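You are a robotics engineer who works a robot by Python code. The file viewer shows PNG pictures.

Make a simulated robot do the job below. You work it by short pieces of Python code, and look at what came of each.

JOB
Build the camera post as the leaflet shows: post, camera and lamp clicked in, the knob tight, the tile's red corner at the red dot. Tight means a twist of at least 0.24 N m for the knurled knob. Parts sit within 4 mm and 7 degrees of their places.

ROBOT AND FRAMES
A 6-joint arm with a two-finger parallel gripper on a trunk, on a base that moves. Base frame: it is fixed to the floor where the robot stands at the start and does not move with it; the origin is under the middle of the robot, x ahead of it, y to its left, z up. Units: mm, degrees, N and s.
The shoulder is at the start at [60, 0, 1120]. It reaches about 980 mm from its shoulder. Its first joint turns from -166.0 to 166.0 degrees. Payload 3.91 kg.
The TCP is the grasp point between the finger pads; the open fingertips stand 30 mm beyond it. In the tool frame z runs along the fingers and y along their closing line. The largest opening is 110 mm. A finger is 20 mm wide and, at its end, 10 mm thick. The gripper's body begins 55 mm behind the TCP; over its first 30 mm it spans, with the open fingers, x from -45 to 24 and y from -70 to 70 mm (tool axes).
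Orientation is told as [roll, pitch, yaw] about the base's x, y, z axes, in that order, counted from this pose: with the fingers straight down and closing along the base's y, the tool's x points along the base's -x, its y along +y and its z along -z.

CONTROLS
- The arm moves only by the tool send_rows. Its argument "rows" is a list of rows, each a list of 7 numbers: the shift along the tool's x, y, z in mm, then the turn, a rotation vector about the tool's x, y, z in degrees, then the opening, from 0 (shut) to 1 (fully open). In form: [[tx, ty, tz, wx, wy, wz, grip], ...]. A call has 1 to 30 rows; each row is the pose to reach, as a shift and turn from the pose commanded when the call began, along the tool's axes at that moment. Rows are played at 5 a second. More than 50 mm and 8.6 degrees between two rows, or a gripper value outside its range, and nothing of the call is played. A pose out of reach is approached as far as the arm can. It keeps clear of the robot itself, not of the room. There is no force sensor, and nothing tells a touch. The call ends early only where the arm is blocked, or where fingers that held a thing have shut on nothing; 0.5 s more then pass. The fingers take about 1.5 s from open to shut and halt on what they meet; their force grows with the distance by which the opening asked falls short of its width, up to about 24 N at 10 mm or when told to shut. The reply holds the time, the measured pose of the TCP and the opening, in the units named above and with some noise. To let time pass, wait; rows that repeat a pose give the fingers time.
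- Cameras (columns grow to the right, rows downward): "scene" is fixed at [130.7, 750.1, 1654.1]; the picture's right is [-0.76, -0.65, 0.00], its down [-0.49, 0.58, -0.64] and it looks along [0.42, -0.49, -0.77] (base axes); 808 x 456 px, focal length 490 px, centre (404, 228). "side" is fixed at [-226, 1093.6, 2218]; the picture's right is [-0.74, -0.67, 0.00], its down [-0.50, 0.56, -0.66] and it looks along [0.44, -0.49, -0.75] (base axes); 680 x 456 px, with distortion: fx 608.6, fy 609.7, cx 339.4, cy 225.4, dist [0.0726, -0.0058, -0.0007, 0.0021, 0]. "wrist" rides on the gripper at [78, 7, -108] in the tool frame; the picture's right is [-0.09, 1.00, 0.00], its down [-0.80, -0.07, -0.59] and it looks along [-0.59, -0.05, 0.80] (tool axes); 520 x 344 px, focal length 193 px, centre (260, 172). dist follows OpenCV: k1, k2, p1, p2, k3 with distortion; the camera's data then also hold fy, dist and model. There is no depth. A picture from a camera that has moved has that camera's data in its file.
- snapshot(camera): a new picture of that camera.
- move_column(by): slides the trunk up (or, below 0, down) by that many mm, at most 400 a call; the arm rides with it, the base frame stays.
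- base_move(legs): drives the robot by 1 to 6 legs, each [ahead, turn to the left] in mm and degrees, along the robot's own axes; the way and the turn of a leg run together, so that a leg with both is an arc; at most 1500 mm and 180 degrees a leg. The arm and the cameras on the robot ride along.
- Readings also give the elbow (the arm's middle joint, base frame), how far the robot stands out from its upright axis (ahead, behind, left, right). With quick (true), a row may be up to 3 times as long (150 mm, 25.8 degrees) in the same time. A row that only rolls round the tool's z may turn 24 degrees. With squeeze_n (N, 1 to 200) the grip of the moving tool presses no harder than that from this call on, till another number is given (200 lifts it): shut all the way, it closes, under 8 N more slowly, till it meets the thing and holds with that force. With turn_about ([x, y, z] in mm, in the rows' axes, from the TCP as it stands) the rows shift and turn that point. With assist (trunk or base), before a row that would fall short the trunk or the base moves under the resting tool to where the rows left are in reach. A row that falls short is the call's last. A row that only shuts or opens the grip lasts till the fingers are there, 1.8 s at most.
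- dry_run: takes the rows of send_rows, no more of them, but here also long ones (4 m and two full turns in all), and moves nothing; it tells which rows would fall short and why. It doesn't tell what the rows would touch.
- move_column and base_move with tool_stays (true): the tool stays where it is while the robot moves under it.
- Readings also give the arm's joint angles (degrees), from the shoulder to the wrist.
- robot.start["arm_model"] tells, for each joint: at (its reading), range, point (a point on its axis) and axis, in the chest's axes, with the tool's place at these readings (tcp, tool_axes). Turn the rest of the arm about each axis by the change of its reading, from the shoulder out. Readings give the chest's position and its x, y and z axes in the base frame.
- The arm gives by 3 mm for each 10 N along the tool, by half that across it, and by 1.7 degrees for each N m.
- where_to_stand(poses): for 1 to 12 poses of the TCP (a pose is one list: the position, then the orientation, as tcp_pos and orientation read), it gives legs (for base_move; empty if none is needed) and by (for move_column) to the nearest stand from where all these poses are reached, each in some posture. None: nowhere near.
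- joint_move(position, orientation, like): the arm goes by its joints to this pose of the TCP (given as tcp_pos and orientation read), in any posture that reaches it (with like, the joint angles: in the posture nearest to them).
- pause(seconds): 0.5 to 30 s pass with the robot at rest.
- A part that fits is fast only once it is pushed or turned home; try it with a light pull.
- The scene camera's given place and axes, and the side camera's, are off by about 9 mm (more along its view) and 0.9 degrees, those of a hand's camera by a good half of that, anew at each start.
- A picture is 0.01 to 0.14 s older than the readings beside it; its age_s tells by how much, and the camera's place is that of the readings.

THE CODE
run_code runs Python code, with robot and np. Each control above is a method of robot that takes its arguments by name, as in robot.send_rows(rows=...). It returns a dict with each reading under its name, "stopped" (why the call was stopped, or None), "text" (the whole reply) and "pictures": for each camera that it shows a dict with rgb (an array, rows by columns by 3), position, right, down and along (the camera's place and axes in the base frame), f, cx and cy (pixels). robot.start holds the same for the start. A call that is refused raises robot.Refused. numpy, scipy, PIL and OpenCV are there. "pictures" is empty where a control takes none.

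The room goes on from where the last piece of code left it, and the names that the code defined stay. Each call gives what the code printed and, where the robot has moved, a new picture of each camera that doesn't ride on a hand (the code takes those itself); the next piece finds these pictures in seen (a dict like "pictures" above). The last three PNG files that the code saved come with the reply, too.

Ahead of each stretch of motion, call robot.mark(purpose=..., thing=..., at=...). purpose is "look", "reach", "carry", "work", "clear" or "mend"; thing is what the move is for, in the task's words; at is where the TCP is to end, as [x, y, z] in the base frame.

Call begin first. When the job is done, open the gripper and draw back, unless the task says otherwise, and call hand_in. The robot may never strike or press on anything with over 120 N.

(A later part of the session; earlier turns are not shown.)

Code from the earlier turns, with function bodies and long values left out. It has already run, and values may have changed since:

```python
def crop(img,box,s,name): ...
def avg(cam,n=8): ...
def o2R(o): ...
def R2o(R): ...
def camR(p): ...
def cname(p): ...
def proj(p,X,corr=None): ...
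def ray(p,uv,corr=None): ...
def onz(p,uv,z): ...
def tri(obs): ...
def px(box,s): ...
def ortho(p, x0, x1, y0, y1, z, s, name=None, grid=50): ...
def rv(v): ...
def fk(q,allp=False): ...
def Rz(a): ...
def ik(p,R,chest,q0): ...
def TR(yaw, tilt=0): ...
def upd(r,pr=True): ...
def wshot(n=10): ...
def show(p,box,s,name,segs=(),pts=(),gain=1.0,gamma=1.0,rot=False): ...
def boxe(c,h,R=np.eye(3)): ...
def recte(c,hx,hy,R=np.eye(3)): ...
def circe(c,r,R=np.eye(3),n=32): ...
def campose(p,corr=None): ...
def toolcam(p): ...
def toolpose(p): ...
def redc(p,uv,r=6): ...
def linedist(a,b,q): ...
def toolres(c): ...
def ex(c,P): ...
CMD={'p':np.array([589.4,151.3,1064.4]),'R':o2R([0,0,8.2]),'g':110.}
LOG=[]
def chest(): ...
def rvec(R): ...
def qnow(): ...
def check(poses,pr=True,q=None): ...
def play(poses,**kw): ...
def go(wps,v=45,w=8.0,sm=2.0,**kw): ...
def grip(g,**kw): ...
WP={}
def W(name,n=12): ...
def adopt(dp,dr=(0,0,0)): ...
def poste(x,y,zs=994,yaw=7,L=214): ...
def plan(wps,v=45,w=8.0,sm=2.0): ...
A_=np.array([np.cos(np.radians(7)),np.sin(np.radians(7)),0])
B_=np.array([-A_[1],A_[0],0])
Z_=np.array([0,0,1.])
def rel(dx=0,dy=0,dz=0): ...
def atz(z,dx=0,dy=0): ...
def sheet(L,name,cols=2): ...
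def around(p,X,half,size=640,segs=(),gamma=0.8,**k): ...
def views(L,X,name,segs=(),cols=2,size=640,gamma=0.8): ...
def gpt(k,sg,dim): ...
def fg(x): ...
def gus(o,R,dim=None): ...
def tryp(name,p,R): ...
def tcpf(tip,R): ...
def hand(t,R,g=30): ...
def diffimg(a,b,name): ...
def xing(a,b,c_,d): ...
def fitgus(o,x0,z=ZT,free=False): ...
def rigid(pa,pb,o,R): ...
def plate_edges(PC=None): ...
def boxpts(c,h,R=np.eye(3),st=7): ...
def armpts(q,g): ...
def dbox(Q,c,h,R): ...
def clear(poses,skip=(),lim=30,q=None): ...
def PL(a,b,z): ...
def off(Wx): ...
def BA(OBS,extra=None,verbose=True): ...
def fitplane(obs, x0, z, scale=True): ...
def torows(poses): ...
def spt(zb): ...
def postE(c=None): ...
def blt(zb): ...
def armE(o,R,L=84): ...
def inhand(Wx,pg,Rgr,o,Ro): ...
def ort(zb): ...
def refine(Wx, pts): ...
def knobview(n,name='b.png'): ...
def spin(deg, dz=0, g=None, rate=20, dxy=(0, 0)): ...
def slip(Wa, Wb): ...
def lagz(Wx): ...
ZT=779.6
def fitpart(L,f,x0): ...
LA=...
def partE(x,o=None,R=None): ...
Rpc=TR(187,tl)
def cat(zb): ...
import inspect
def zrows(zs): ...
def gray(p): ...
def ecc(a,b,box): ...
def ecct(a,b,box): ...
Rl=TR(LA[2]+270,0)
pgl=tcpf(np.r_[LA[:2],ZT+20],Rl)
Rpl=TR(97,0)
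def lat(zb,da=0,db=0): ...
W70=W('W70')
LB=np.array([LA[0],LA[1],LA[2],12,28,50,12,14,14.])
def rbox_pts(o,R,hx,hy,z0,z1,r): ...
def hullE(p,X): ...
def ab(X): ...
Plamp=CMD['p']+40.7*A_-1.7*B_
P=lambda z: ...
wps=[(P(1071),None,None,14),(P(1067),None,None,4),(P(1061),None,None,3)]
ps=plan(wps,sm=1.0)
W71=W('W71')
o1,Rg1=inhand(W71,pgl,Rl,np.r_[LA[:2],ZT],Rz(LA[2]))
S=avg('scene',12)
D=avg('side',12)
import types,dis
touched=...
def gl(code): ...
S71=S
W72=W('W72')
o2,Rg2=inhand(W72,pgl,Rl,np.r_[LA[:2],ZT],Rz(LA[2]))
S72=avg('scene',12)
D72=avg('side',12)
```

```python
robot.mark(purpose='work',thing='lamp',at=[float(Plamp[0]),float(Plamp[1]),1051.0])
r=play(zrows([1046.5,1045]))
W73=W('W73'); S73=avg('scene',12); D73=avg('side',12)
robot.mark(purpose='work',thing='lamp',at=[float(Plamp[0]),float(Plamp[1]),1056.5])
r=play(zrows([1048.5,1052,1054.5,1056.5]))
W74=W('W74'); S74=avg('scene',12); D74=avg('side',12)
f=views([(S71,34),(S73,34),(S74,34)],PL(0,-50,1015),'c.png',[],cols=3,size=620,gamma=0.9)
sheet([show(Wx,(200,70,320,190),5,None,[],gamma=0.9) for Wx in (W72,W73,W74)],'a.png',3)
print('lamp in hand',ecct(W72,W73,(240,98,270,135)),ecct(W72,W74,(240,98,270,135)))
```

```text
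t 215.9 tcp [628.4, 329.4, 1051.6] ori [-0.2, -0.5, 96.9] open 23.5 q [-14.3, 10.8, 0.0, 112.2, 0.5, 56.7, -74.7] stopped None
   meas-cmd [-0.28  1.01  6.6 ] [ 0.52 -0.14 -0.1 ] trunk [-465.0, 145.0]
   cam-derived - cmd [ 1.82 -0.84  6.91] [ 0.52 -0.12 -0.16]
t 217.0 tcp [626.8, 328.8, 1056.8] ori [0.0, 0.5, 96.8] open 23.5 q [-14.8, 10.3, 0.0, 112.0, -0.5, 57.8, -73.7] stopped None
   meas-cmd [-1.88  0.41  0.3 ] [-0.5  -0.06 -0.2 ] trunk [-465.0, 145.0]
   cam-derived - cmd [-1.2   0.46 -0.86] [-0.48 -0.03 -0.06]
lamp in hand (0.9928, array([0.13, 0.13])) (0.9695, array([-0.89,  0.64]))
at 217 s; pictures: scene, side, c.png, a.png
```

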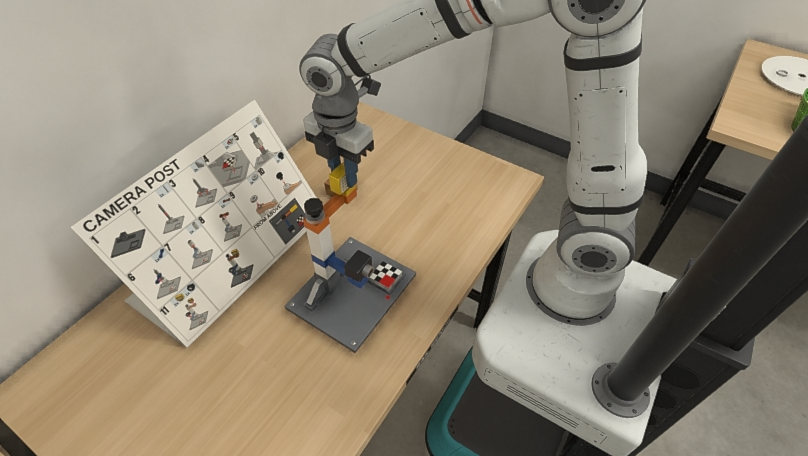

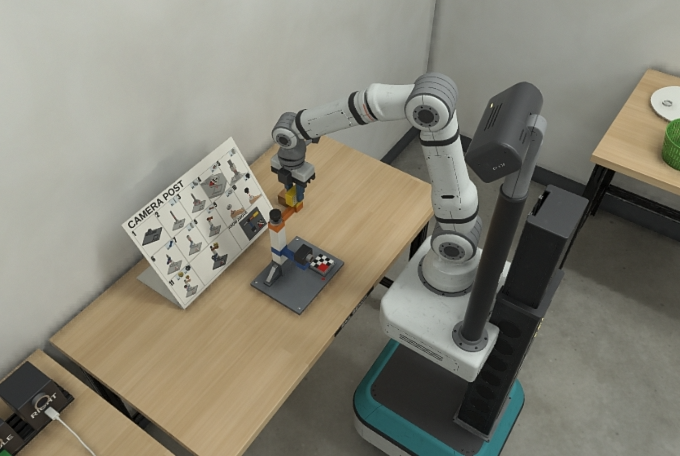

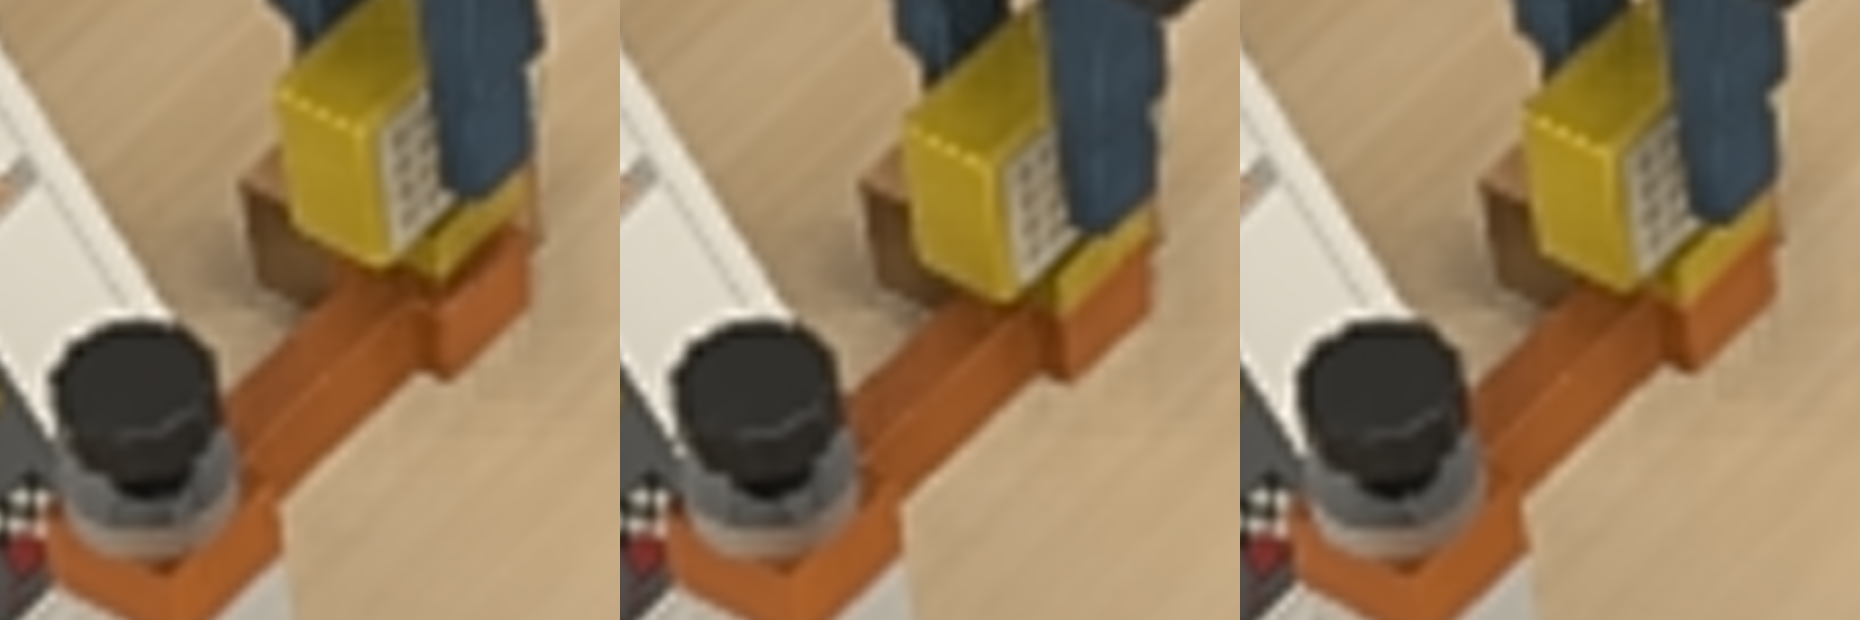

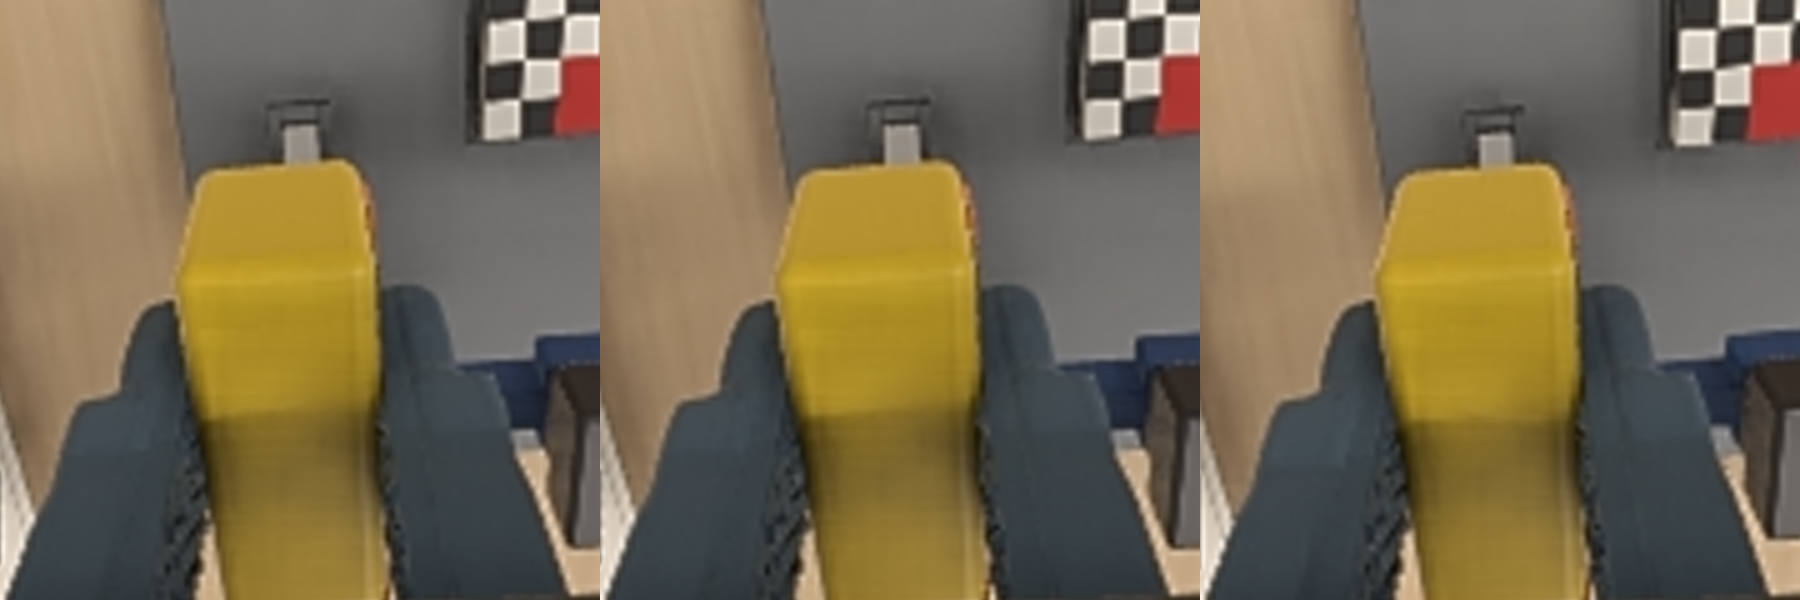

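```python
def eccm(a,b,X,half):
    u,v=np.round(proj(a,X)).astype(int); 
    best=None
    A=np.asarray(a['rgb'],np.float32); B=np.asarray(b['rgb'],np.float32)
    hx,hy=half
    T=A[v-hy:v+hy,u-hx:u+hx]
    from scipy.optimize import least_squares
    from scipy.ndimage import map_coordinates
    yy,xx=np.mgrid[v-hy:v+hy,u-hx:u+hx].astype(float)
    Bc=B[v-hy-8:v+hy+8,u-hx-8:u+hx+8].astype(float)
    def res(s): return np.concatenate([(s[2]*map_coordinates(Bc[...,ch],[yy-(v-hy-8)+s[1],xx-(u-hx-8)+s[0]],order=3)-T[...,ch]).ravel() for ch in range(3)])
    s=least_squares(res,[0.01,0.01,1],diff_step=None,x_scale=[1,1,.1]); return np.round(s.x[:2],2),round(float(np.std(s.fun)),1)
pts={'knobtop':(PL(0,0,1038),(11,7)),'washer':(PL(-12,12,1009),(6,3)),'hubcorner':(PL(-20,20,986),(6,3)),'padbottom':(PL(-15,-74,984),(6,4)),'lampcorner':(PL(12,-58,1052),(5,5)),'bluehub':(PL(-10,20,892),(10,8)),'camera':(PL(-86,0,935),(12,12))}
for nm,(X_,h_) in pts.items(): print(nm,'71->73',eccm(S71,S73,X_,h_),'73->74',eccm(S73,S74,X_,h_),'px/mm z',np.round(proj(S73,X_+Z_)-proj(S73,X_),2),'a',np.round(proj(S73,X_+A_)-proj(S73,X_),2),'b',np.round(proj(S73,X_+B_)-proj(S73,X_),2))
f=views([(S71,24),(S73,24),(S74,24)],PL(0,0,1005),'c.png',[],cols=3,size=620,gamma=0.8)
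```

```text
knobtop 71->73 (array([ 0.04, -0.03]), 2.8) 73->74 (array([ 0.5 , -0.01]), 10.2) px/mm z [-0.08 -0.4 ] a [-0.45 -0.24] b [-0.38  0.36]
washer 71->73 (array([ 0.03, -0.09]), 3.6) 73->74 (array([0.53, 0.04]), 2.9) px/mm z [-0.08 -0.38] a [-0.45 -0.24] b [-0.37  0.37]
hubcorner 71->73 (array([-0.07, -0.03]), 0.6) 73->74 (array([ 0.82, -0.13]), 2.3) px/mm z [-0.08 -0.36] a [-0.44 -0.24] b [-0.37  0.37]
padbottom 71->73 (array([0.05, 0.39]), 5.6) 73->74 (array([ 0.4 , -1.14]), 4.8) px/mm z [-0.05 -0.37] a [-0.43 -0.22] b [-0.33  0.33]
lampcorner 71->73 (array([0.3 , 0.46]), 11.6) 73->74 (array([ 0.12, -0.65]), 7.0) px/mm z [-0.07 -0.41] a [-0.44 -0.22] b [-0.36  0.33]
bluehub 71->73 (array([-0.02,  0.09]), 3.1) 73->74 (array([ 0.16, -0.16]), 5.5) px/mm z [-0.07 -0.31] a [-0.41 -0.23] b [-0.34  0.36]
camera 71->73 (array([-0.02,  0.09]), 1.6) 73->74 (array([1.24, 1.27]), 4.2) px/mm z [-0.04 -0.33] a [-0.44 -0.25] b [-0.33  0.38]
at 217 s; pictures: c.png
```

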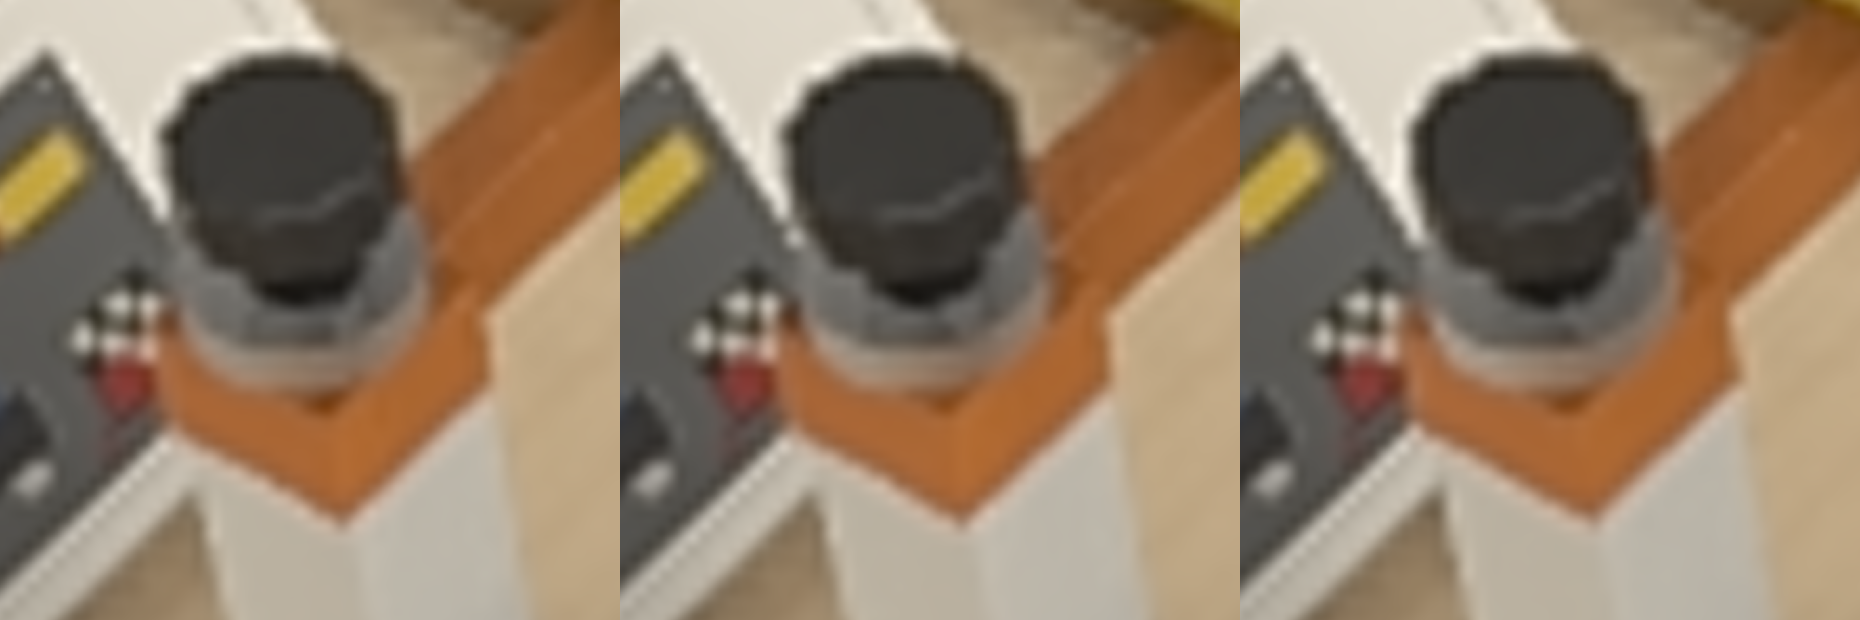

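```python
robot.mark(purpose='work',thing='lamp',at=[float(Plamp[0]),float(Plamp[1]),1061.0])
r=play(zrows([1059,1061]))
W75=W('W75'); S75=avg('scene',12); D75=avg('side',12)
f=views([(S71,34),(S74,34),(S75,34)],PL(0,-50,1015),'c.png',[],cols=3,size=620,gamma=0.9)
print('lamp in hand',ecct(W74,W75,(240,106,266,135)),ecct(W72,W75,(240,106,266,135)))
for nm,(X_,h_) in pts.items(): print(nm,'71->75',eccm(S71,S75,X_,h_),'74->75',eccm(S74,S75,X_,h_))
```

```text
t 217.8 tcp [627.9, 327.6, 1060.2] ori [-0.1, 0.9, 96.9] open 23.5 q [-14.9, 10.3, 0.0, 111.5, -1.0, 58.4, -73.4] stopped None
   meas-cmd [-0.78 -0.79 -0.8 ] [-0.88 -0.21 -0.1 ] trunk [-465.0, 145.0]
   cam-derived - cmd [ 0.3  -0.53 -1.19] [-0.95 -0.23 -0.  ]
lamp in hand (0.9917, array([ 0.24, -0.04])) (0.9527, array([ 0.99, -0.37]))
knobtop 71->75 (array([ 0.3 , -1.21]), 15.3) 74->75 (array([-0.33, -1.11]), 8.2)
washer 71->75 (array([ 0.38, -1.15]), 7.1) 74->75 (array([-0.25, -1.09]), 6.6)
hubcorner 71->75 (array([0.06, 0.18]), 5.6) 74->75 (array([-0.2 , -1.13]), 1.4)
padbottom 71->75 (array([ 0.34, -2.06]), 6.7) 74->75 (array([-0.1 , -1.35]), 6.2)
lampcorner 71->75 (array([-0.06,  0.5 ]), 5.2) 74->75 (array([-0.08, -0.69]), 7.2)
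bluehub 71->75 (array([-0.07, -0.77]), 5.8) 74->75 (array([-0.21, -0.7 ]), 5.8)
camera 71->75 (array([1.  , 0.72]), 3.7) 74->75 (array([-0.26, -0.65]), 3.3)
at 218 s; pictures: scene, side, c.png
```

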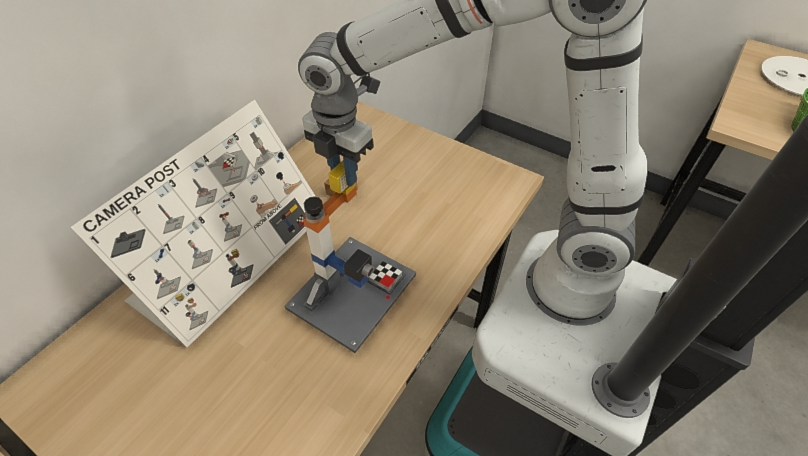

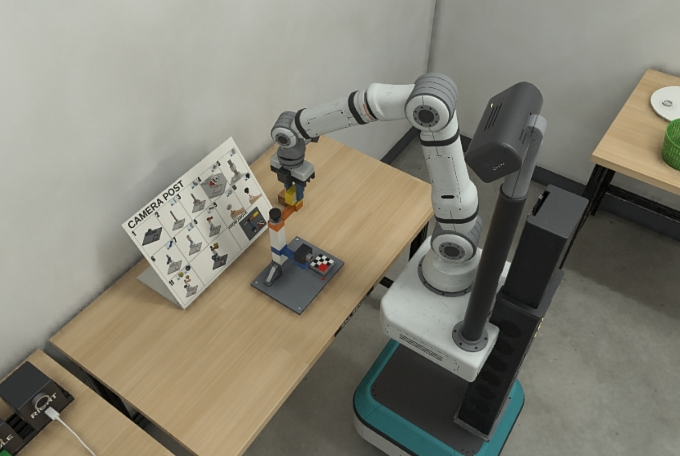

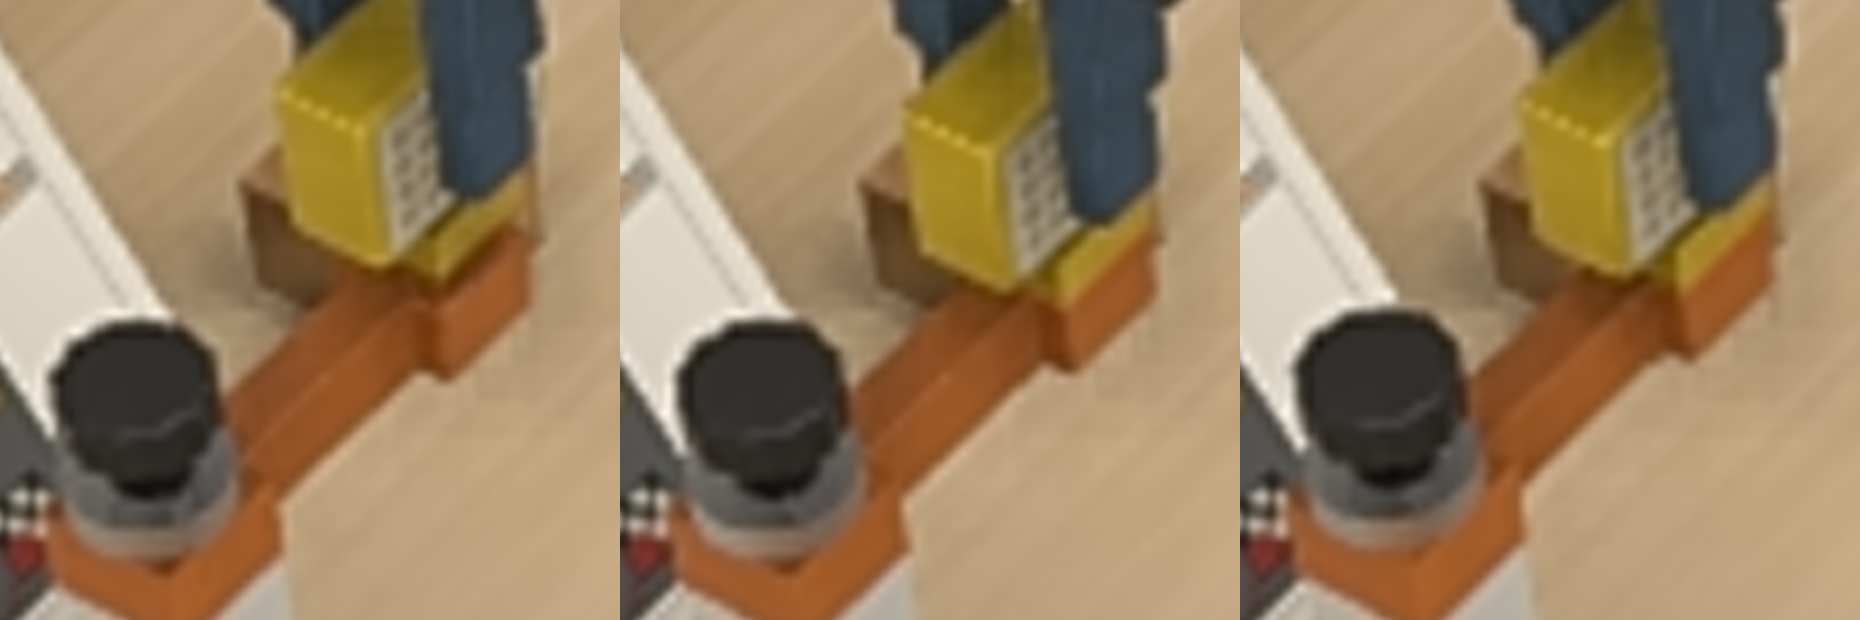

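```python
pts2={'tile':(PL(-90,-70,797),(14,12)),'gussetL':(PL(0,45,815),(10,12)),'plateFL':(PL(-125,95,790),(9,9)),'plateBL':(PL(38,95,790),(9,9)),'plateFR':(PL(-128,-125,790),(9,9)),'plateBR':(PL(42,-125,790),(9,9))}
for nm,(X_,h_) in pts2.items(): print(nm,np.round(proj(S75,X_)),'71->74',eccm(S71,S74,X_,h_),'74->75',eccm(S74,S75,X_,h_))
f=views([(S71,45),(S74,45),(S75,45)],PL(-20,0,860),'c.png',[],cols=3,size=620,gamma=0.7)
dd=dict(S75); dd['rgb']=128+3*(np.asarray(S75['rgb'],float)-np.asarray(S74['rgb'],float))
d2=dict(S75); d2['rgb']=128+3*(np.asarray(S74['rgb'],float)-np.asarray(S73['rgb'],float))
d3=dict(S75); d3['rgb']=128+3*(np.asarray(S73['rgb'],float)-np.asarray(S71['rgb'],float))
sheet([show(x_,(270,150,430,360),4,None,[]) for x_ in (d3,d2,dd)],'a.png',3)
```

```text
tile [383. 280.] 71->74 (array([0.06, 0.02]), 9.4) 74->75 (array([-0.04, -0.02]), 4.7)
gussetL [314. 295.] 71->74 (array([-0., -0.]), 0.4) 74->75 (array([ 0., -0.]), 0.4)
plateFL [349. 351.] 71->74 (array([-0., -0.]), 0.5) 74->75 (array([-0.,  0.]), 0.5)
plateBL [285. 310.] 71->74 (array([-0.  ,  0.01]), 0.7) 74->75 (array([ 0., -0.]), 0.6)
plateFR [413. 272.] 71->74 (array([-0.,  0.]), 0.4) 74->75 (array([-0.,  0.]), 0.4)
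plateBR [349. 238.] 71->74 (array([0., 0.]), 0.5) 74->75 (array([0., 0.]), 0.5)
at 218 s; pictures: c.png, a.png
```

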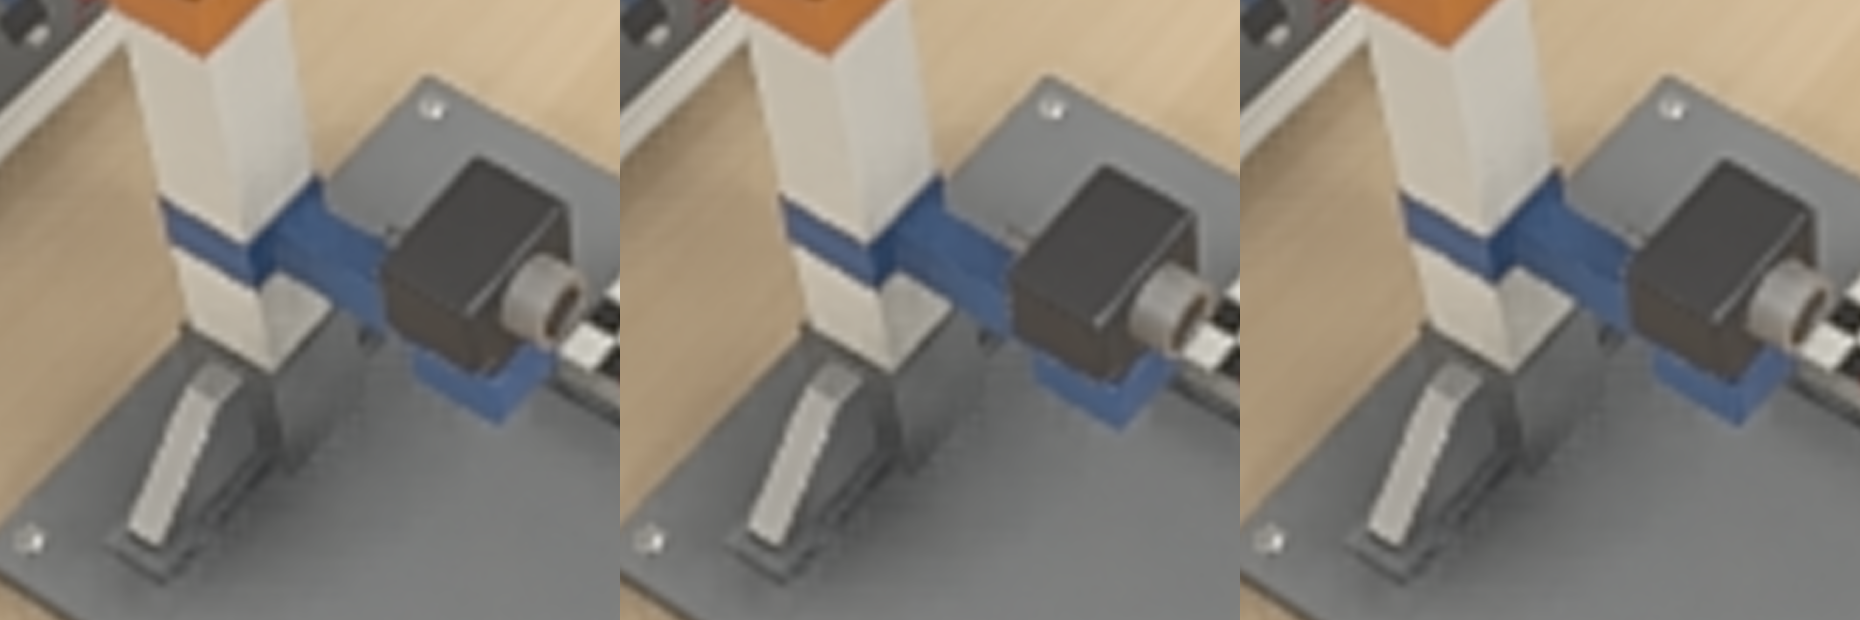

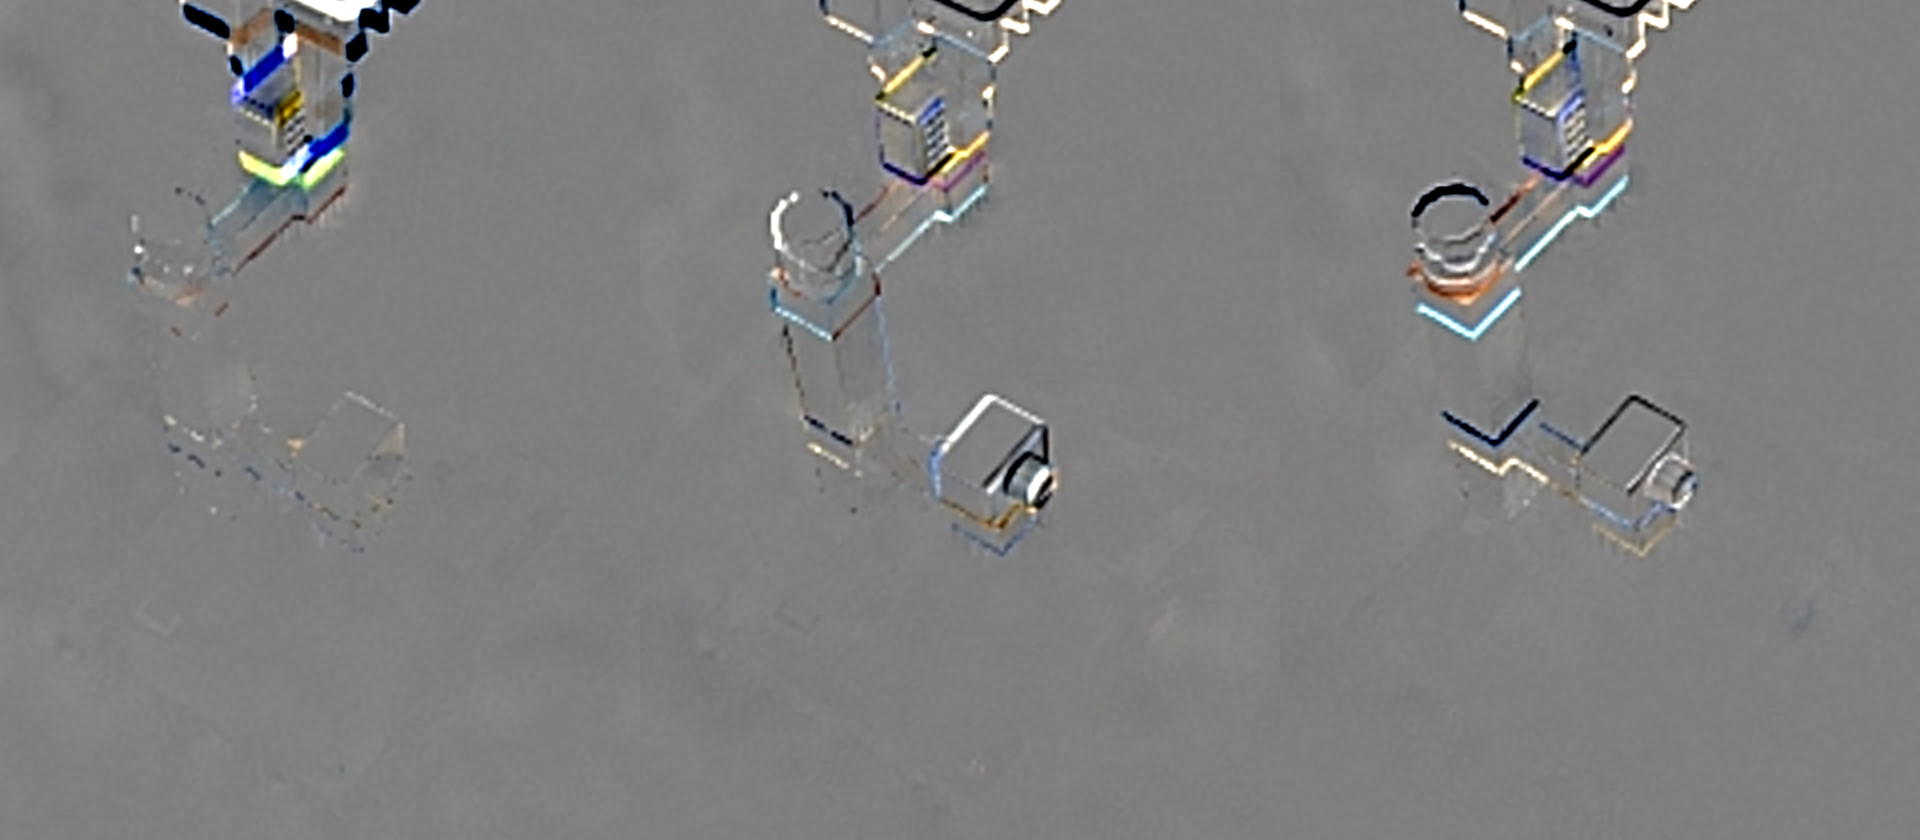

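```python
G_=globals()
for k_,v_ in list(G_.items()):
    if isinstance(v_,dict) and 'rgb' in v_ and np.asarray(v_['rgb']).shape[1]!=520: print(k_,np.asarray(v_['rgb']).shape,end='; ')
    elif isinstance(v_,dict) and 'scene' in v_: print('DICT',k_,end='; ')
print()
for k_,p_ in WP.items():
    if 'cmd' in p_: print(k_,np.round(p_['cmd'][0],1),np.round(R2o(p_['cmd'][1]),0), {a_:b_ for a_,b_ in p_.get('st',{}).items() if a_ in('t','g','open')})
print(len(LOG))
for i_,l_ in enumerate(LOG): print(i_,np.round(l_[0],1),np.round(R2o(l_[1]),0),np.round(l_[2],1),np.round(l_[3],2))
```

```text
1.7] [-0.05  0.07  0.16]
11 [734.6  53.8 825.5] [  0.  33. -52.] [ 0.2 -0.2 -1.8] [-0.05  0.07  0.16]
12 [626.6 360.1 853.3] [  0.  33. -83.] [-0.3 -0.1  0.9] [0.08 0.18 0.21]
13 [625.  365.2 833.3] [  0.  33. -83.] [-1.4 -0.6  2.5] [ 0.29  0.12 -0.15]
14 [625.  365.2 834.3] [  0.  33. -83.] [-0.4 -0.9 -1.1] [ 0.28  0.2  -0.09]
15 [651.1 591.  864.7] [  0.  33. -55.] [ 0.5 -0.9 -1.2] [-0.31  0.09  0.09]
16 [648.8 592.6 825.5] [  0.  33. -55.] [-0.1  0.9 -0.7] [-0.21 -0.04  0.34]
17 [648.8 592.6 825.5] [  0.  33. -55.] [-0.  1. -1.] [-0.21 -0.04 -0.26]
18 [613.2 469.2 853.3] [ 0. 33. 97.] [ 0.3  0.5 -1.6] [-0.12  0.15  0.09]
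19 [612.6 462.4 833.8] [ 0. 33. 97.] [1.  0.8 1.5] [-0.09 -0.1   0.15]
20 [612.6 462.4 834.8] [ 0. 33. 97.] [ 0.1  0.8 -3.4] [-0.01  0.08  0.15]
21 [548.   61.6 849.6] [  0.   0. 102.] [-1.1  0.7 -0.1] [-0.02  0.1   0.15]
22 [548.2  61.4 817.6] [  0.   0. 102.] [ 0.2  0.1 -0.2] [-0.02  0.1   0.15]
23 [548.2  61.4 817.6] [  0.   0. 102.] [ 0.4  0.1 -0.1] [-0.02  0.1   0.15]
24 [539.8 324.2 840.7] [  0.   0. -83.] [-0.1 -0.9  1. ] [0.19 0.12 0.2 ]
25 [539.  325.5 826.2] [  0.   0. -83.] [0.7 0.6 3.1] [ 0.11 -0.09  0.1 ]
26 [539.  325.5 828.2] [  0.   0. -83.] [0.9 0.7 0.8] [ 0.11 -0.09  0.1 ]
27 [770.3  77.2 859.2] [  0.  45. -91.] [-1.1  0.3 -0.2] [-0.1  -0.28  0.12]
28 [770.8  77.2 817.2] [  0.  45. -91.] [-1.4  0.3  0.1] [-0.1  -0.28  0.22]
29 [770.8  77.2 817.2] [  0.  45. -91.] [-1.2  0.2 -0.1] [-0.1  -0.28  0.22]
30 [ 621.3  399.5 1057.2] [  0.  45. -83.] [-0.5  1.8 -0.8] [-0.31  0.11 -0.26]
31 [ 621.7  397.8 1021.2] [  0.  45. -83.] [-0.2  2.7 -0.3] [ 0.18  0.16 -0.06]
32 [621.7 397.8 878.3] [  0.  45. -83.] [-1.7  2.3  1. ] [0.16 0.3  0.08]
33 [621.7 397.8 878.8] [  0.  45. -83.] [-0.5 -0.2 -0.1] [-0.21  0.05  0.17]
34 [516.6 -45.3 933.2] [ -0. -20.  20.] [-0.2  0.2 -0.8] [-0.07  0.19 -0.1 ]
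35 [516.6 -45.3 815.2] [ -0. -20.  20.] [-0.3 -1.6  0.4] [-0.07  0.19 -0.1 ]
36 [516.6 -45.3 815.2] [ -0. -20.  20.] [-0.3 -1.6  0.9] [-0.12  0.06 -0.03]
37 [ 569.5  408.5 1055.2] [  0. -20.   7.] [-0.   0.  -0.3] [-0.09 -0.01  0.07]
38 [ 570.7  408.6 1019.2] [  0. -20.   7.] [-1.5  0.4 -0.1] [-0.11  0.09  0.07]
39 [570.7 408.6 917.4] [  0. -20.   7.] [-1.8  1.3 -1.1] [-0.12  0.19 -0.23]
40 [570.7 408.6 917.4] [  0. -20.   7.] [ 0.5  0.1 -1.4] [-0.12  0.19 -0.23]
41 [479.1 642.2 903.9] [ 0.  0. -4.] [ 0.3 -1.5 -1. ] [ 0.  0. -0.]
42 [478.7 643.4 862.4] [ 0.  0. -4.] [ 0.2 -0.3 -2. ] [-0.1   0.01 -0.  ]
43 [478.7 643.4 862.4] [ 0.  0. -4.] [-0.2  0.1 -1.2] [-0.1   0.01 -0.  ]
44 [ 619.4  414.6 1102.4] [0. 0. 7.] [-0.8  0.6  0.1] [-0.1  -0.01 -0.1 ]
45 [ 620.8  414.6 1066.4] [0. 0. 7.] [ 0.3 -0.3  0.2] [-0.1  -0.01 -0.1 ]
46 [620.8 414.6 984.4] [0. 0. 7.] [-1.8  1.1  1.5] [-0.08 -0.21 -0.1 ]
47 [620.8 414.6 985.9] [0. 0. 7.] [-0.7  0.1  0.9] [-0.08 -0.21 -0.1 ]
48 [947.  128.7 853.5] [  0. -10.  10.] [0.2 0.2 0.2] [-0.19 -0.03 -0.3 ]
49 [948.2 128.9 815.5] [  0. -10.  10.] [-1.2  1.2 -0.1] [-0.21  0.06 -0.3 ]
50 [948.2 128.9 815.5] [  0. -10.  10.] [0.5 0.8 0.7] [-0.21  0.06 -0.3 ]
51 [ 624.2  375.7 1055.5] [ -0. -10.  97.] [-1.5  0.6 -0.4] [ 0.08  0.21 -0.07]
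52 [ 624.6  375.4 1020. ] [  0. -10.  97.] [ 0.5 -0.3  1.9] [ 0.   0.  -0.1]
53 [ 624.6  375.4 1021.5] [  0. -10.  97.] [ 0.4 -0.4  0.7] [ 0.   0.  -0.1]
54 [657.4  65.1 839.3] [ 0.  0. 90.] [-0.3  0.2  0.8] [ 0.3 -0.1 -0. ]
55 [657.4  65.1 811.5] [ 0.  0. 90.] [-0.8 -0.4  0.4] [ 0.3 -0.   0. ]
56 [657.4  65.1 811.5] [ 0.  0. 90.] [-0.5 -0.3  0.3] [ 0.2 -0.   0. ]
57 [ 624.5  372.9 1066. ] [ 0.  0. 97.] [ 0.3  0.4 -0.3] [-0.19 -0.12 -0.3 ]
58 [ 618.6  414.9 1058. ] [ 0.  0. 97.] [-1.7  1.9 -0.6] [-0.19 -0.12 -0.3 ]
59 [ 620.   414.2 1038.5] [ 0.  0. 97.] [-0.4  0.8 -1.2] [-0.09 -0.11 -0.3 ]
60 [ 620.   414.2 1038.5] [ 0.  0. 97.] [-1.8  1.6 -0.4] [-0.09 -0.11 -0.3 ]
61 [820.6   5.8 850. ] [  0.   0. 140.] [-0.4 -0.5  1.4] [-0.15  0.13 -0.3 ]
62 [820.8   5.9 817.2] [  0.   0. 138.] [0.5 0.1 0.6] [-0.15  0.13  0.1 ]
63 [820.8   5.9 817.2] [  0.   0. 138.] [-1.3  0.2  0.9] [ 0.08 -0.21  0.2 ]
64 [ 619.6  414.5 1067. ] [   0.    0. -164.] [-1.   0.   0.3] [-0.19 -0.05 -0.1 ]
65 [ 619.   413.8 1057. ] [   0.    0. -164.] [-0.6  1.2  1. ] [ 0.   0.  -0.1]
66 [ 619.   414.2 1053.5] [ 0.  0. 46.] [-0.   0.3  3.8] [ 0.21 -0.07  0.1 ]
67 [ 619.   414.2 1053.5] [   0.    0. -132.] [-1.   0.2  2.7] [-0.29  0.13  0.2 ]
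68 [ 619.   414.2 1056. ] [   0.    0. -132.] [-0.5  0.6 -0.3] [-0.29  0.13  0.1 ]
69 [ 619.   414.2 1056. ] [   0.    0. -162.] [ 0.5  0.8 -2.2] [-0.13 -0.25 -0.  ]
70 [ 619.   414.2 1056. ] [   0.    0. -162.] [-0.   0.6 -2.6] [-0.25 -0.19  0.1 ]
71 [ 619.   414.2 1054.2] [ 0.  0. 33.] [0.2 1.6 0.4] [ 0.    0.36 -0.2 ]
72 [ 619.   414.2 1053.7] [  0.   0. -50.] [ 0.1 -0.   0.4] [ 0.   0.  -0.1]
73 [ 619.   414.2 1053.2] [   0.    0. -132.] [-0.4 -0.   0.6] [-0.14 -0.01 -0.2 ]
74 [ 619.   414.2 1054.5] [   0.    0. -132.] [-0.5 -0.4  2.2] [-0.14 -0.01 -0.1 ]
75 [ 619.   414.2 1054.5] [   0.    0. -162.] [-0.1 -1.2  1.4] [-0.35  0.1   0.1 ]
76 [ 619.   414.2 1054.5] [   0.    0. -162.] [-0.1 -0.9  1.4] [-0.03 -0.22 -0.  ]
77 [ 619.   414.2 1054.2] [  0.   0. 132.] [-0.4 -0.5  1. ] [-0.13  0.15 -0.3 ]
78 [ 619.   414.2 1053.8] [ 0.  0. 66.] [-0.3 -0.3  1.2] [-0.05  0.13 -0.  ]
79 [ 619.   414.2 1053.5] [ 0.  0. -0.] [-0.3 -0.5  1.2] [ 0.2 -0.1 -0.3]
80 [ 619.   414.2 1053.1] [  0.   0. -66.] [-1.   0.9  1. ] [-0.05 -0.13  0.  ]
81 [ 619.   414.2 1052.8] [   0.    0. -132.] [-1.1  1.   1.1] [ 0.   0.  -0.1]
82 [ 619.   414.2 1053.3] [   0.    0. -132.] [-0.3  0.5 -1.1] [ 0.   0.  -0.1]
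83 [ 619.   414.2 1053.3] [   0.    0. -162.] [0.2 0.3 0.7] [-0.22  0.03  0.1 ]
84 [ 619.   414.2 1053.3] [   0.    0. -162.] [-0.2  0.1  0.4] [-0.22  0.03  0.1 ]
85 [ 619.   414.2 1053. ] [  0.   0. 132.] [0.1 0.5 0.5] [-0.06  0.22 -0.2 ]
86 [ 619.   414.2 1052.7] [ 0.  0. 66.] [0.5 0.9 0.4] [-0.1   0.26 -0.  ]
87 [ 619.   414.2 1052.4] [ 0.  0. -0.] [0.6 0.7 0.4] [ 0.1 -0.1 -0.1]
88 [ 619.   414.2 1052.1] [  0.   0. -66.] [-1.2 -0.5  1.2] [ 0.08 -0.18 -0.1 ]
89 [ 619.   414.2 1051.8] [   0.    0. -132.] [-1.3 -0.2  1.3] [-0.14 -0.01 -0.2 ]
90 [ 619.   414.2 1052.3] [   0.    0. -132.] [-1.1 -0.   0.5] [-0.14 -0.01 -0.1 ]
91 [ 619.   414.2 1052.3] [   0.    0. -162.] [-1.3 -1.1  0.1] [-0.06 -0.13 -0.  ]
92 [ 619.   414.2 1052.3] [   0.    0. -162.] [-0.7  0.2  0.9] [-0.06 -0.13  0.1 ]
93 [ 619.   414.2 1052.1] [  0.   0. 143.] [-0.5  1.2  0.6] [-0.02  0.14  0.  ]
94 [ 619.   414.2 1051.9] [ 0.  0. 88.] [0.2 1.7 0.7] [-0.1  0.1 -0.3]
95 [ 619.   414.2 1051.6] [ 0.  0. 33.] [-1.   1.6 -0.6] [-0.17 -0.11  0.8 ]
96 [ 619.   414.2 1051.6] [ 0.  0. 33.] [-0.8  1.7 -0.8] [-0.22 -0.02 -0.2 ]
97 [914.3 -15.  863.3] [  0.   8. -14.] [-0.2 -1.1  0.5] [-0.26  0.17 -0.09]
98 [914.3 -15.  826.8] [  0.   8. -14.] [-0.1 -0.7  0.3] [-0.26  0.17 -0.09]
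99 [914.3 -15.  826.8] [  0.   8. -14.] [-0.4 -0.8  0.8] [-0.02 -0.1  -0.23]
100 [503.4 393.8 972.4] [   0.    8. -173.] [-0.6  1.4  0.3] [-0.23  0.28 -0.06]
101 [503.1 400.3 971.7] [   0.    8. -173.] [-0.2  0.3  0.3] [-0.23  0.27  0.07]
102 [529.9 403.8 956. ] [   0.    8. -173.] [-0.1  2.1  0.8] [ 0.11 -0.09  0.11]
103 [529.9 403.8 943.5] [   0.    8. -173.] [-0.9  0.4  6. ] [ 0.2  -0.78  0.01]
104 [529.9 403.8 954.5] [   0.    8. -173.] [-0.7  0.1 -2.1] [0.15 0.42 0.23]
105 [529.9 403.8 951. ] [   0.    8. -173.] [-0.4  0.3  0.2] [ 0.02 -0.2   0.3 ]
106 [430.8 567.6 884.6] [   0.    0. -145.] [-0.5 -2.6 -0.7] [-0.08 -0.06 -0.02]
107 [430.8 567.6 829.6] [   0.    0. -145.] [ 0.6 -0.5 -1. ] [-0.08 -0.06 -0.02]
108 [ 588.1  325.1 1074. ] [ 0.  0. 97.] [0.  1.5 1.5] [-0.29 -0.14 -0.2 ]
109 [ 628.7  328.4 1061. ] [ 0.  0. 97.] [0.1 0.5 1. ] [168.26 -63.7    0.07]
110 [ 628.7  328.4 1048.5] [ 0.  0. 97.] [-0.4 -0.6  3. ] [ 0.42 -0.15 -0.1 ]
111 [ 628.7  328.4 1045. ] [ 0.  0. 97.] [-0.3  1.   6.6] [ 0.52 -0.14 -0.1 ]
112 [ 628.7  328.4 1056.5] [ 0.  0. 97.] [-1.9  0.4  0.3] [-0.5  -0.06 -0.2 ]
113 [ 628.7  328.4 1061. ] [ 0.  0. 97.] [-0.8 -0.8 -0.8] [-0.88 -0.21 -0.1 ]
at 218 s; pictures: none, as the robot has not moved
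```

```python
for k_,v_ in list(G_.items()):
    if isinstance(v_,dict) and 'rgb' in v_ and np.asarray(v_['rgb']).shape[1]!=520: print(k_,np.asarray(v_['rgb']).shape[1],end='; ')
    elif isinstance(v_,dict) and 'scene' in v_: print('DICT',k_,end='; ')
print()
for k_,p_ in WP.items():
    if 'cmd' in p_: print(k_,np.round(p_['cmd'][0]).astype(int).tolist(),np.round(R2o(p_['cmd'][1])).astype(int).tolist()[1:],end=' | ')
print()
for i_,l_ in enumerate(LOG[:11]): print(i_,np.round(l_[0],1),np.round(R2o(l_[1]),0),np.round(l_[2],1),np.round(l_[3],2))
```

```text
DICT seen; v 680; sc 808; S0 808; D0 680; DICT CORR; S2 808; D2 680; S3 808; D3 680; S6 808; D6 680; S7 808; S10 808; S13 808; dd 808; S14 808; S15 808; S17 808; S18 808; S19 808; S21 808; S22 808; S23 808; S25 808; S26 808; S27 808; S29 808; S31 808; S32 808; S34 808; S35 808; S36 808; S38 808; S39 808; S40 808; S42 808; S43 808; S44 808; S45 808; S47 808; S60 808; S62 808; S64 808; S 808; D 680; S71 808; S72 808; D72 680; S73 808; D73 680; S74 808; D74 680; S75 808; D75 680; d2 808; d3 808; 
W3 [775, 187, 1035] [0, 7] | W4 [802, 195, 974] [0, 7] | W5 [801, 195, 974] [0, 7] | W6 [620, 416, 1052] [0, 7] | W7 [619, 414, 1018] [0, 7] | W8 [619, 414, 969] [0, 7] | W9 [619, 414, 983] [0, 7] | W10 [714, -8, 862] [33, -39] | W11 [735, 54, 863] [33, -52] | W12 [735, 54, 825] [33, -52] | W13 [627, 360, 853] [33, -83] | W14 [625, 365, 833] [33, -83] | W15 [651, 591, 865] [33, -55] | W16 [649, 593, 826] [33, -55] | W17 [613, 469, 853] [33, 97] | W18 [613, 462, 834] [33, 97] | W19 [548, 62, 850] [0, 102] | W20 [548, 61, 818] [0, 102] | W21 [540, 324, 841] [0, -83] | W22 [539, 325, 826] [0, -83] | W23 [770, 77, 859] [45, -91] | W24 [771, 77, 817] [45, -91] | W25 [621, 400, 1057] [45, -83] | W26 [622, 398, 878] [45, -83] | W27 [517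, -45, 853] [-20, 20] | W28 [517, -45, 815] [-20, 20] | W29 [570, 408, 1055] [-20, 7] | W30 [571, 409, 1019] [-20, 7] | W31 [571, 409, 917] [-20, 7] | W32 [479, 642, 904] [0, -4] | W33 [479, 643, 862] [0, -4] | W34 [619, 415, 1102] [0, 7] | W35 [621, 415, 984] [0, 7] | W36 [947, 129, 854] [-10, 10] | W37 [948, 129, 816] [-10, 10] | W38 [624, 376, 1056] [-10, 97] | W39 [625, 375, 1020] [-10, 97] | W40 [657, 65, 839] [0, 90] | W41 [657, 65, 812] [0, 90] | W42 [625, 373, 1066] [0, 97] | W43 [619, 415, 1058] [0, 97] | W44 [620, 414, 1038] [0, 97] | W45 [821, 6, 850] [0, 140] | W46 [821, 6, 817] [0, 138] | W47 [620, 414, 1067] [0, -164] | W48 [619, 414, 1057] [0, -164] | W49 [619, 414, 1054] [0, 46] | W50 [619, 414, 1054] [0, -132] | W51 [619, 414, 1056] [0, -162] | W52 [619, 414, 1056] [0, -162] | W53 [619, 414, 1054] [0, 33] | W54_0 [619, 414, 1054] [0, -50] | W54_1 [619, 414, 1053] [0, -132] | W55 [619, 414, 1054] [0, -162] | W56_0 [619, 414, 1054] [0, 132] | W56_1 [619, 414, 1054] [0, 66] | W56_2 [619, 414, 1053] [0, 0] | W56_3 [619, 414, 1053] [0, -66] | W56_4 [619, 414, 1053] [0, -132] | W57 [619, 414, 1053] [0, -162] | W58_0 [619, 414, 1053] [0, 132] | W58_1 [619, 414, 1053] [0, 66] | W58_2 [619, 414, 1052] [0, 0] | W58_3 [619, 414, 1052] [0, -66] | W58_4 [619, 414, 1052] [0, -132] | W59 [619, 414, 1052] [0, -162] | W60_0 [619, 414, 1052] [0, 143] | W60_1 [619, 414, 1052] [0, 88] | W60_2 [619, 414, 1052] [0, 33] | W61 [619, 414, 1052] [0, 33] | W62 [914, -15, 863] [8, -14] | W63 [914, -15, 827] [8, -14] | W64 [503, 400, 972] [8, -173] | W65 [530, 404, 956] [8, -173] | W66 [530, 404, 944] [8, -173] | W67 [530, 404, 954] [8, -173] | W68 [431, 568, 885] [0, -145] | W69 [431, 568, 830] [0, -145] | W70 [588, 325, 1074] [0, 97] | W71 [629, 328, 1061] [0, 97] | W72 [629, 328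, 1048] [0, 97] | W73 [629, 328, 1045] [0, 97] | W74 [629, 328, 1056] [0, 97] | W75 [629, 328, 1061] [0, 97] | 
0 [ 775.  187. 1035.] [0. 0. 7.] [1.5 0.2 0.1] [-0.02  0.2  -0.4 ]
1 [801.8 195.4 974. ] [0. 0. 7.] [-1.2 -0.1 -1.7] [0.1  0.01 0.3 ]
2 [801.3 195.4 973.5] [ 0. -0.  7.] [-0.9 -0.6 -1.2] [0.05 0.01 0.15]
3 [ 620.5  415.8 1052. ] [0. 0. 7.] [-0.2  1.  -1.9] [0.1  0.01 0.3 ]
4 [ 619.4  414.3 1018. ] [0. 0. 7.] [-0.3  0.8 -0.1] [ 0.19  0.12 -0.05]
5 [619.4 414.3 969. ] [0. 0. 7.] [0.6 0.3 9.8] [ 0.19  0.12 -0.05]
6 [619.4 414.3 983. ] [0. 0. 7.] [ 0.7  0.3 -4.2] [ 0.19  0.12 -0.05]
7 [619.4 414.3 980. ] [0. 0. 7.] [ 0.7  0.2 -1. ] [ 0.09  0.11 -0.05]
8 [713.6  -7.8 862.2] [  0.  33. -39.] [ 0.3 -0.6 -0.6] [0.   0.   0.01]
9 [734.6  53.8 862.7] [  0.  33. -52.] [-0.5 -0.1 -1.7] [-0.1   0.13  0.21]
10 [734.6  53.8 825.5] [  0.  33. -52.] [ 0.  -0.2 -1.7] [-0.05  0.07  0.16]
at 218 s; pictures: none, as the robot has not moved
```

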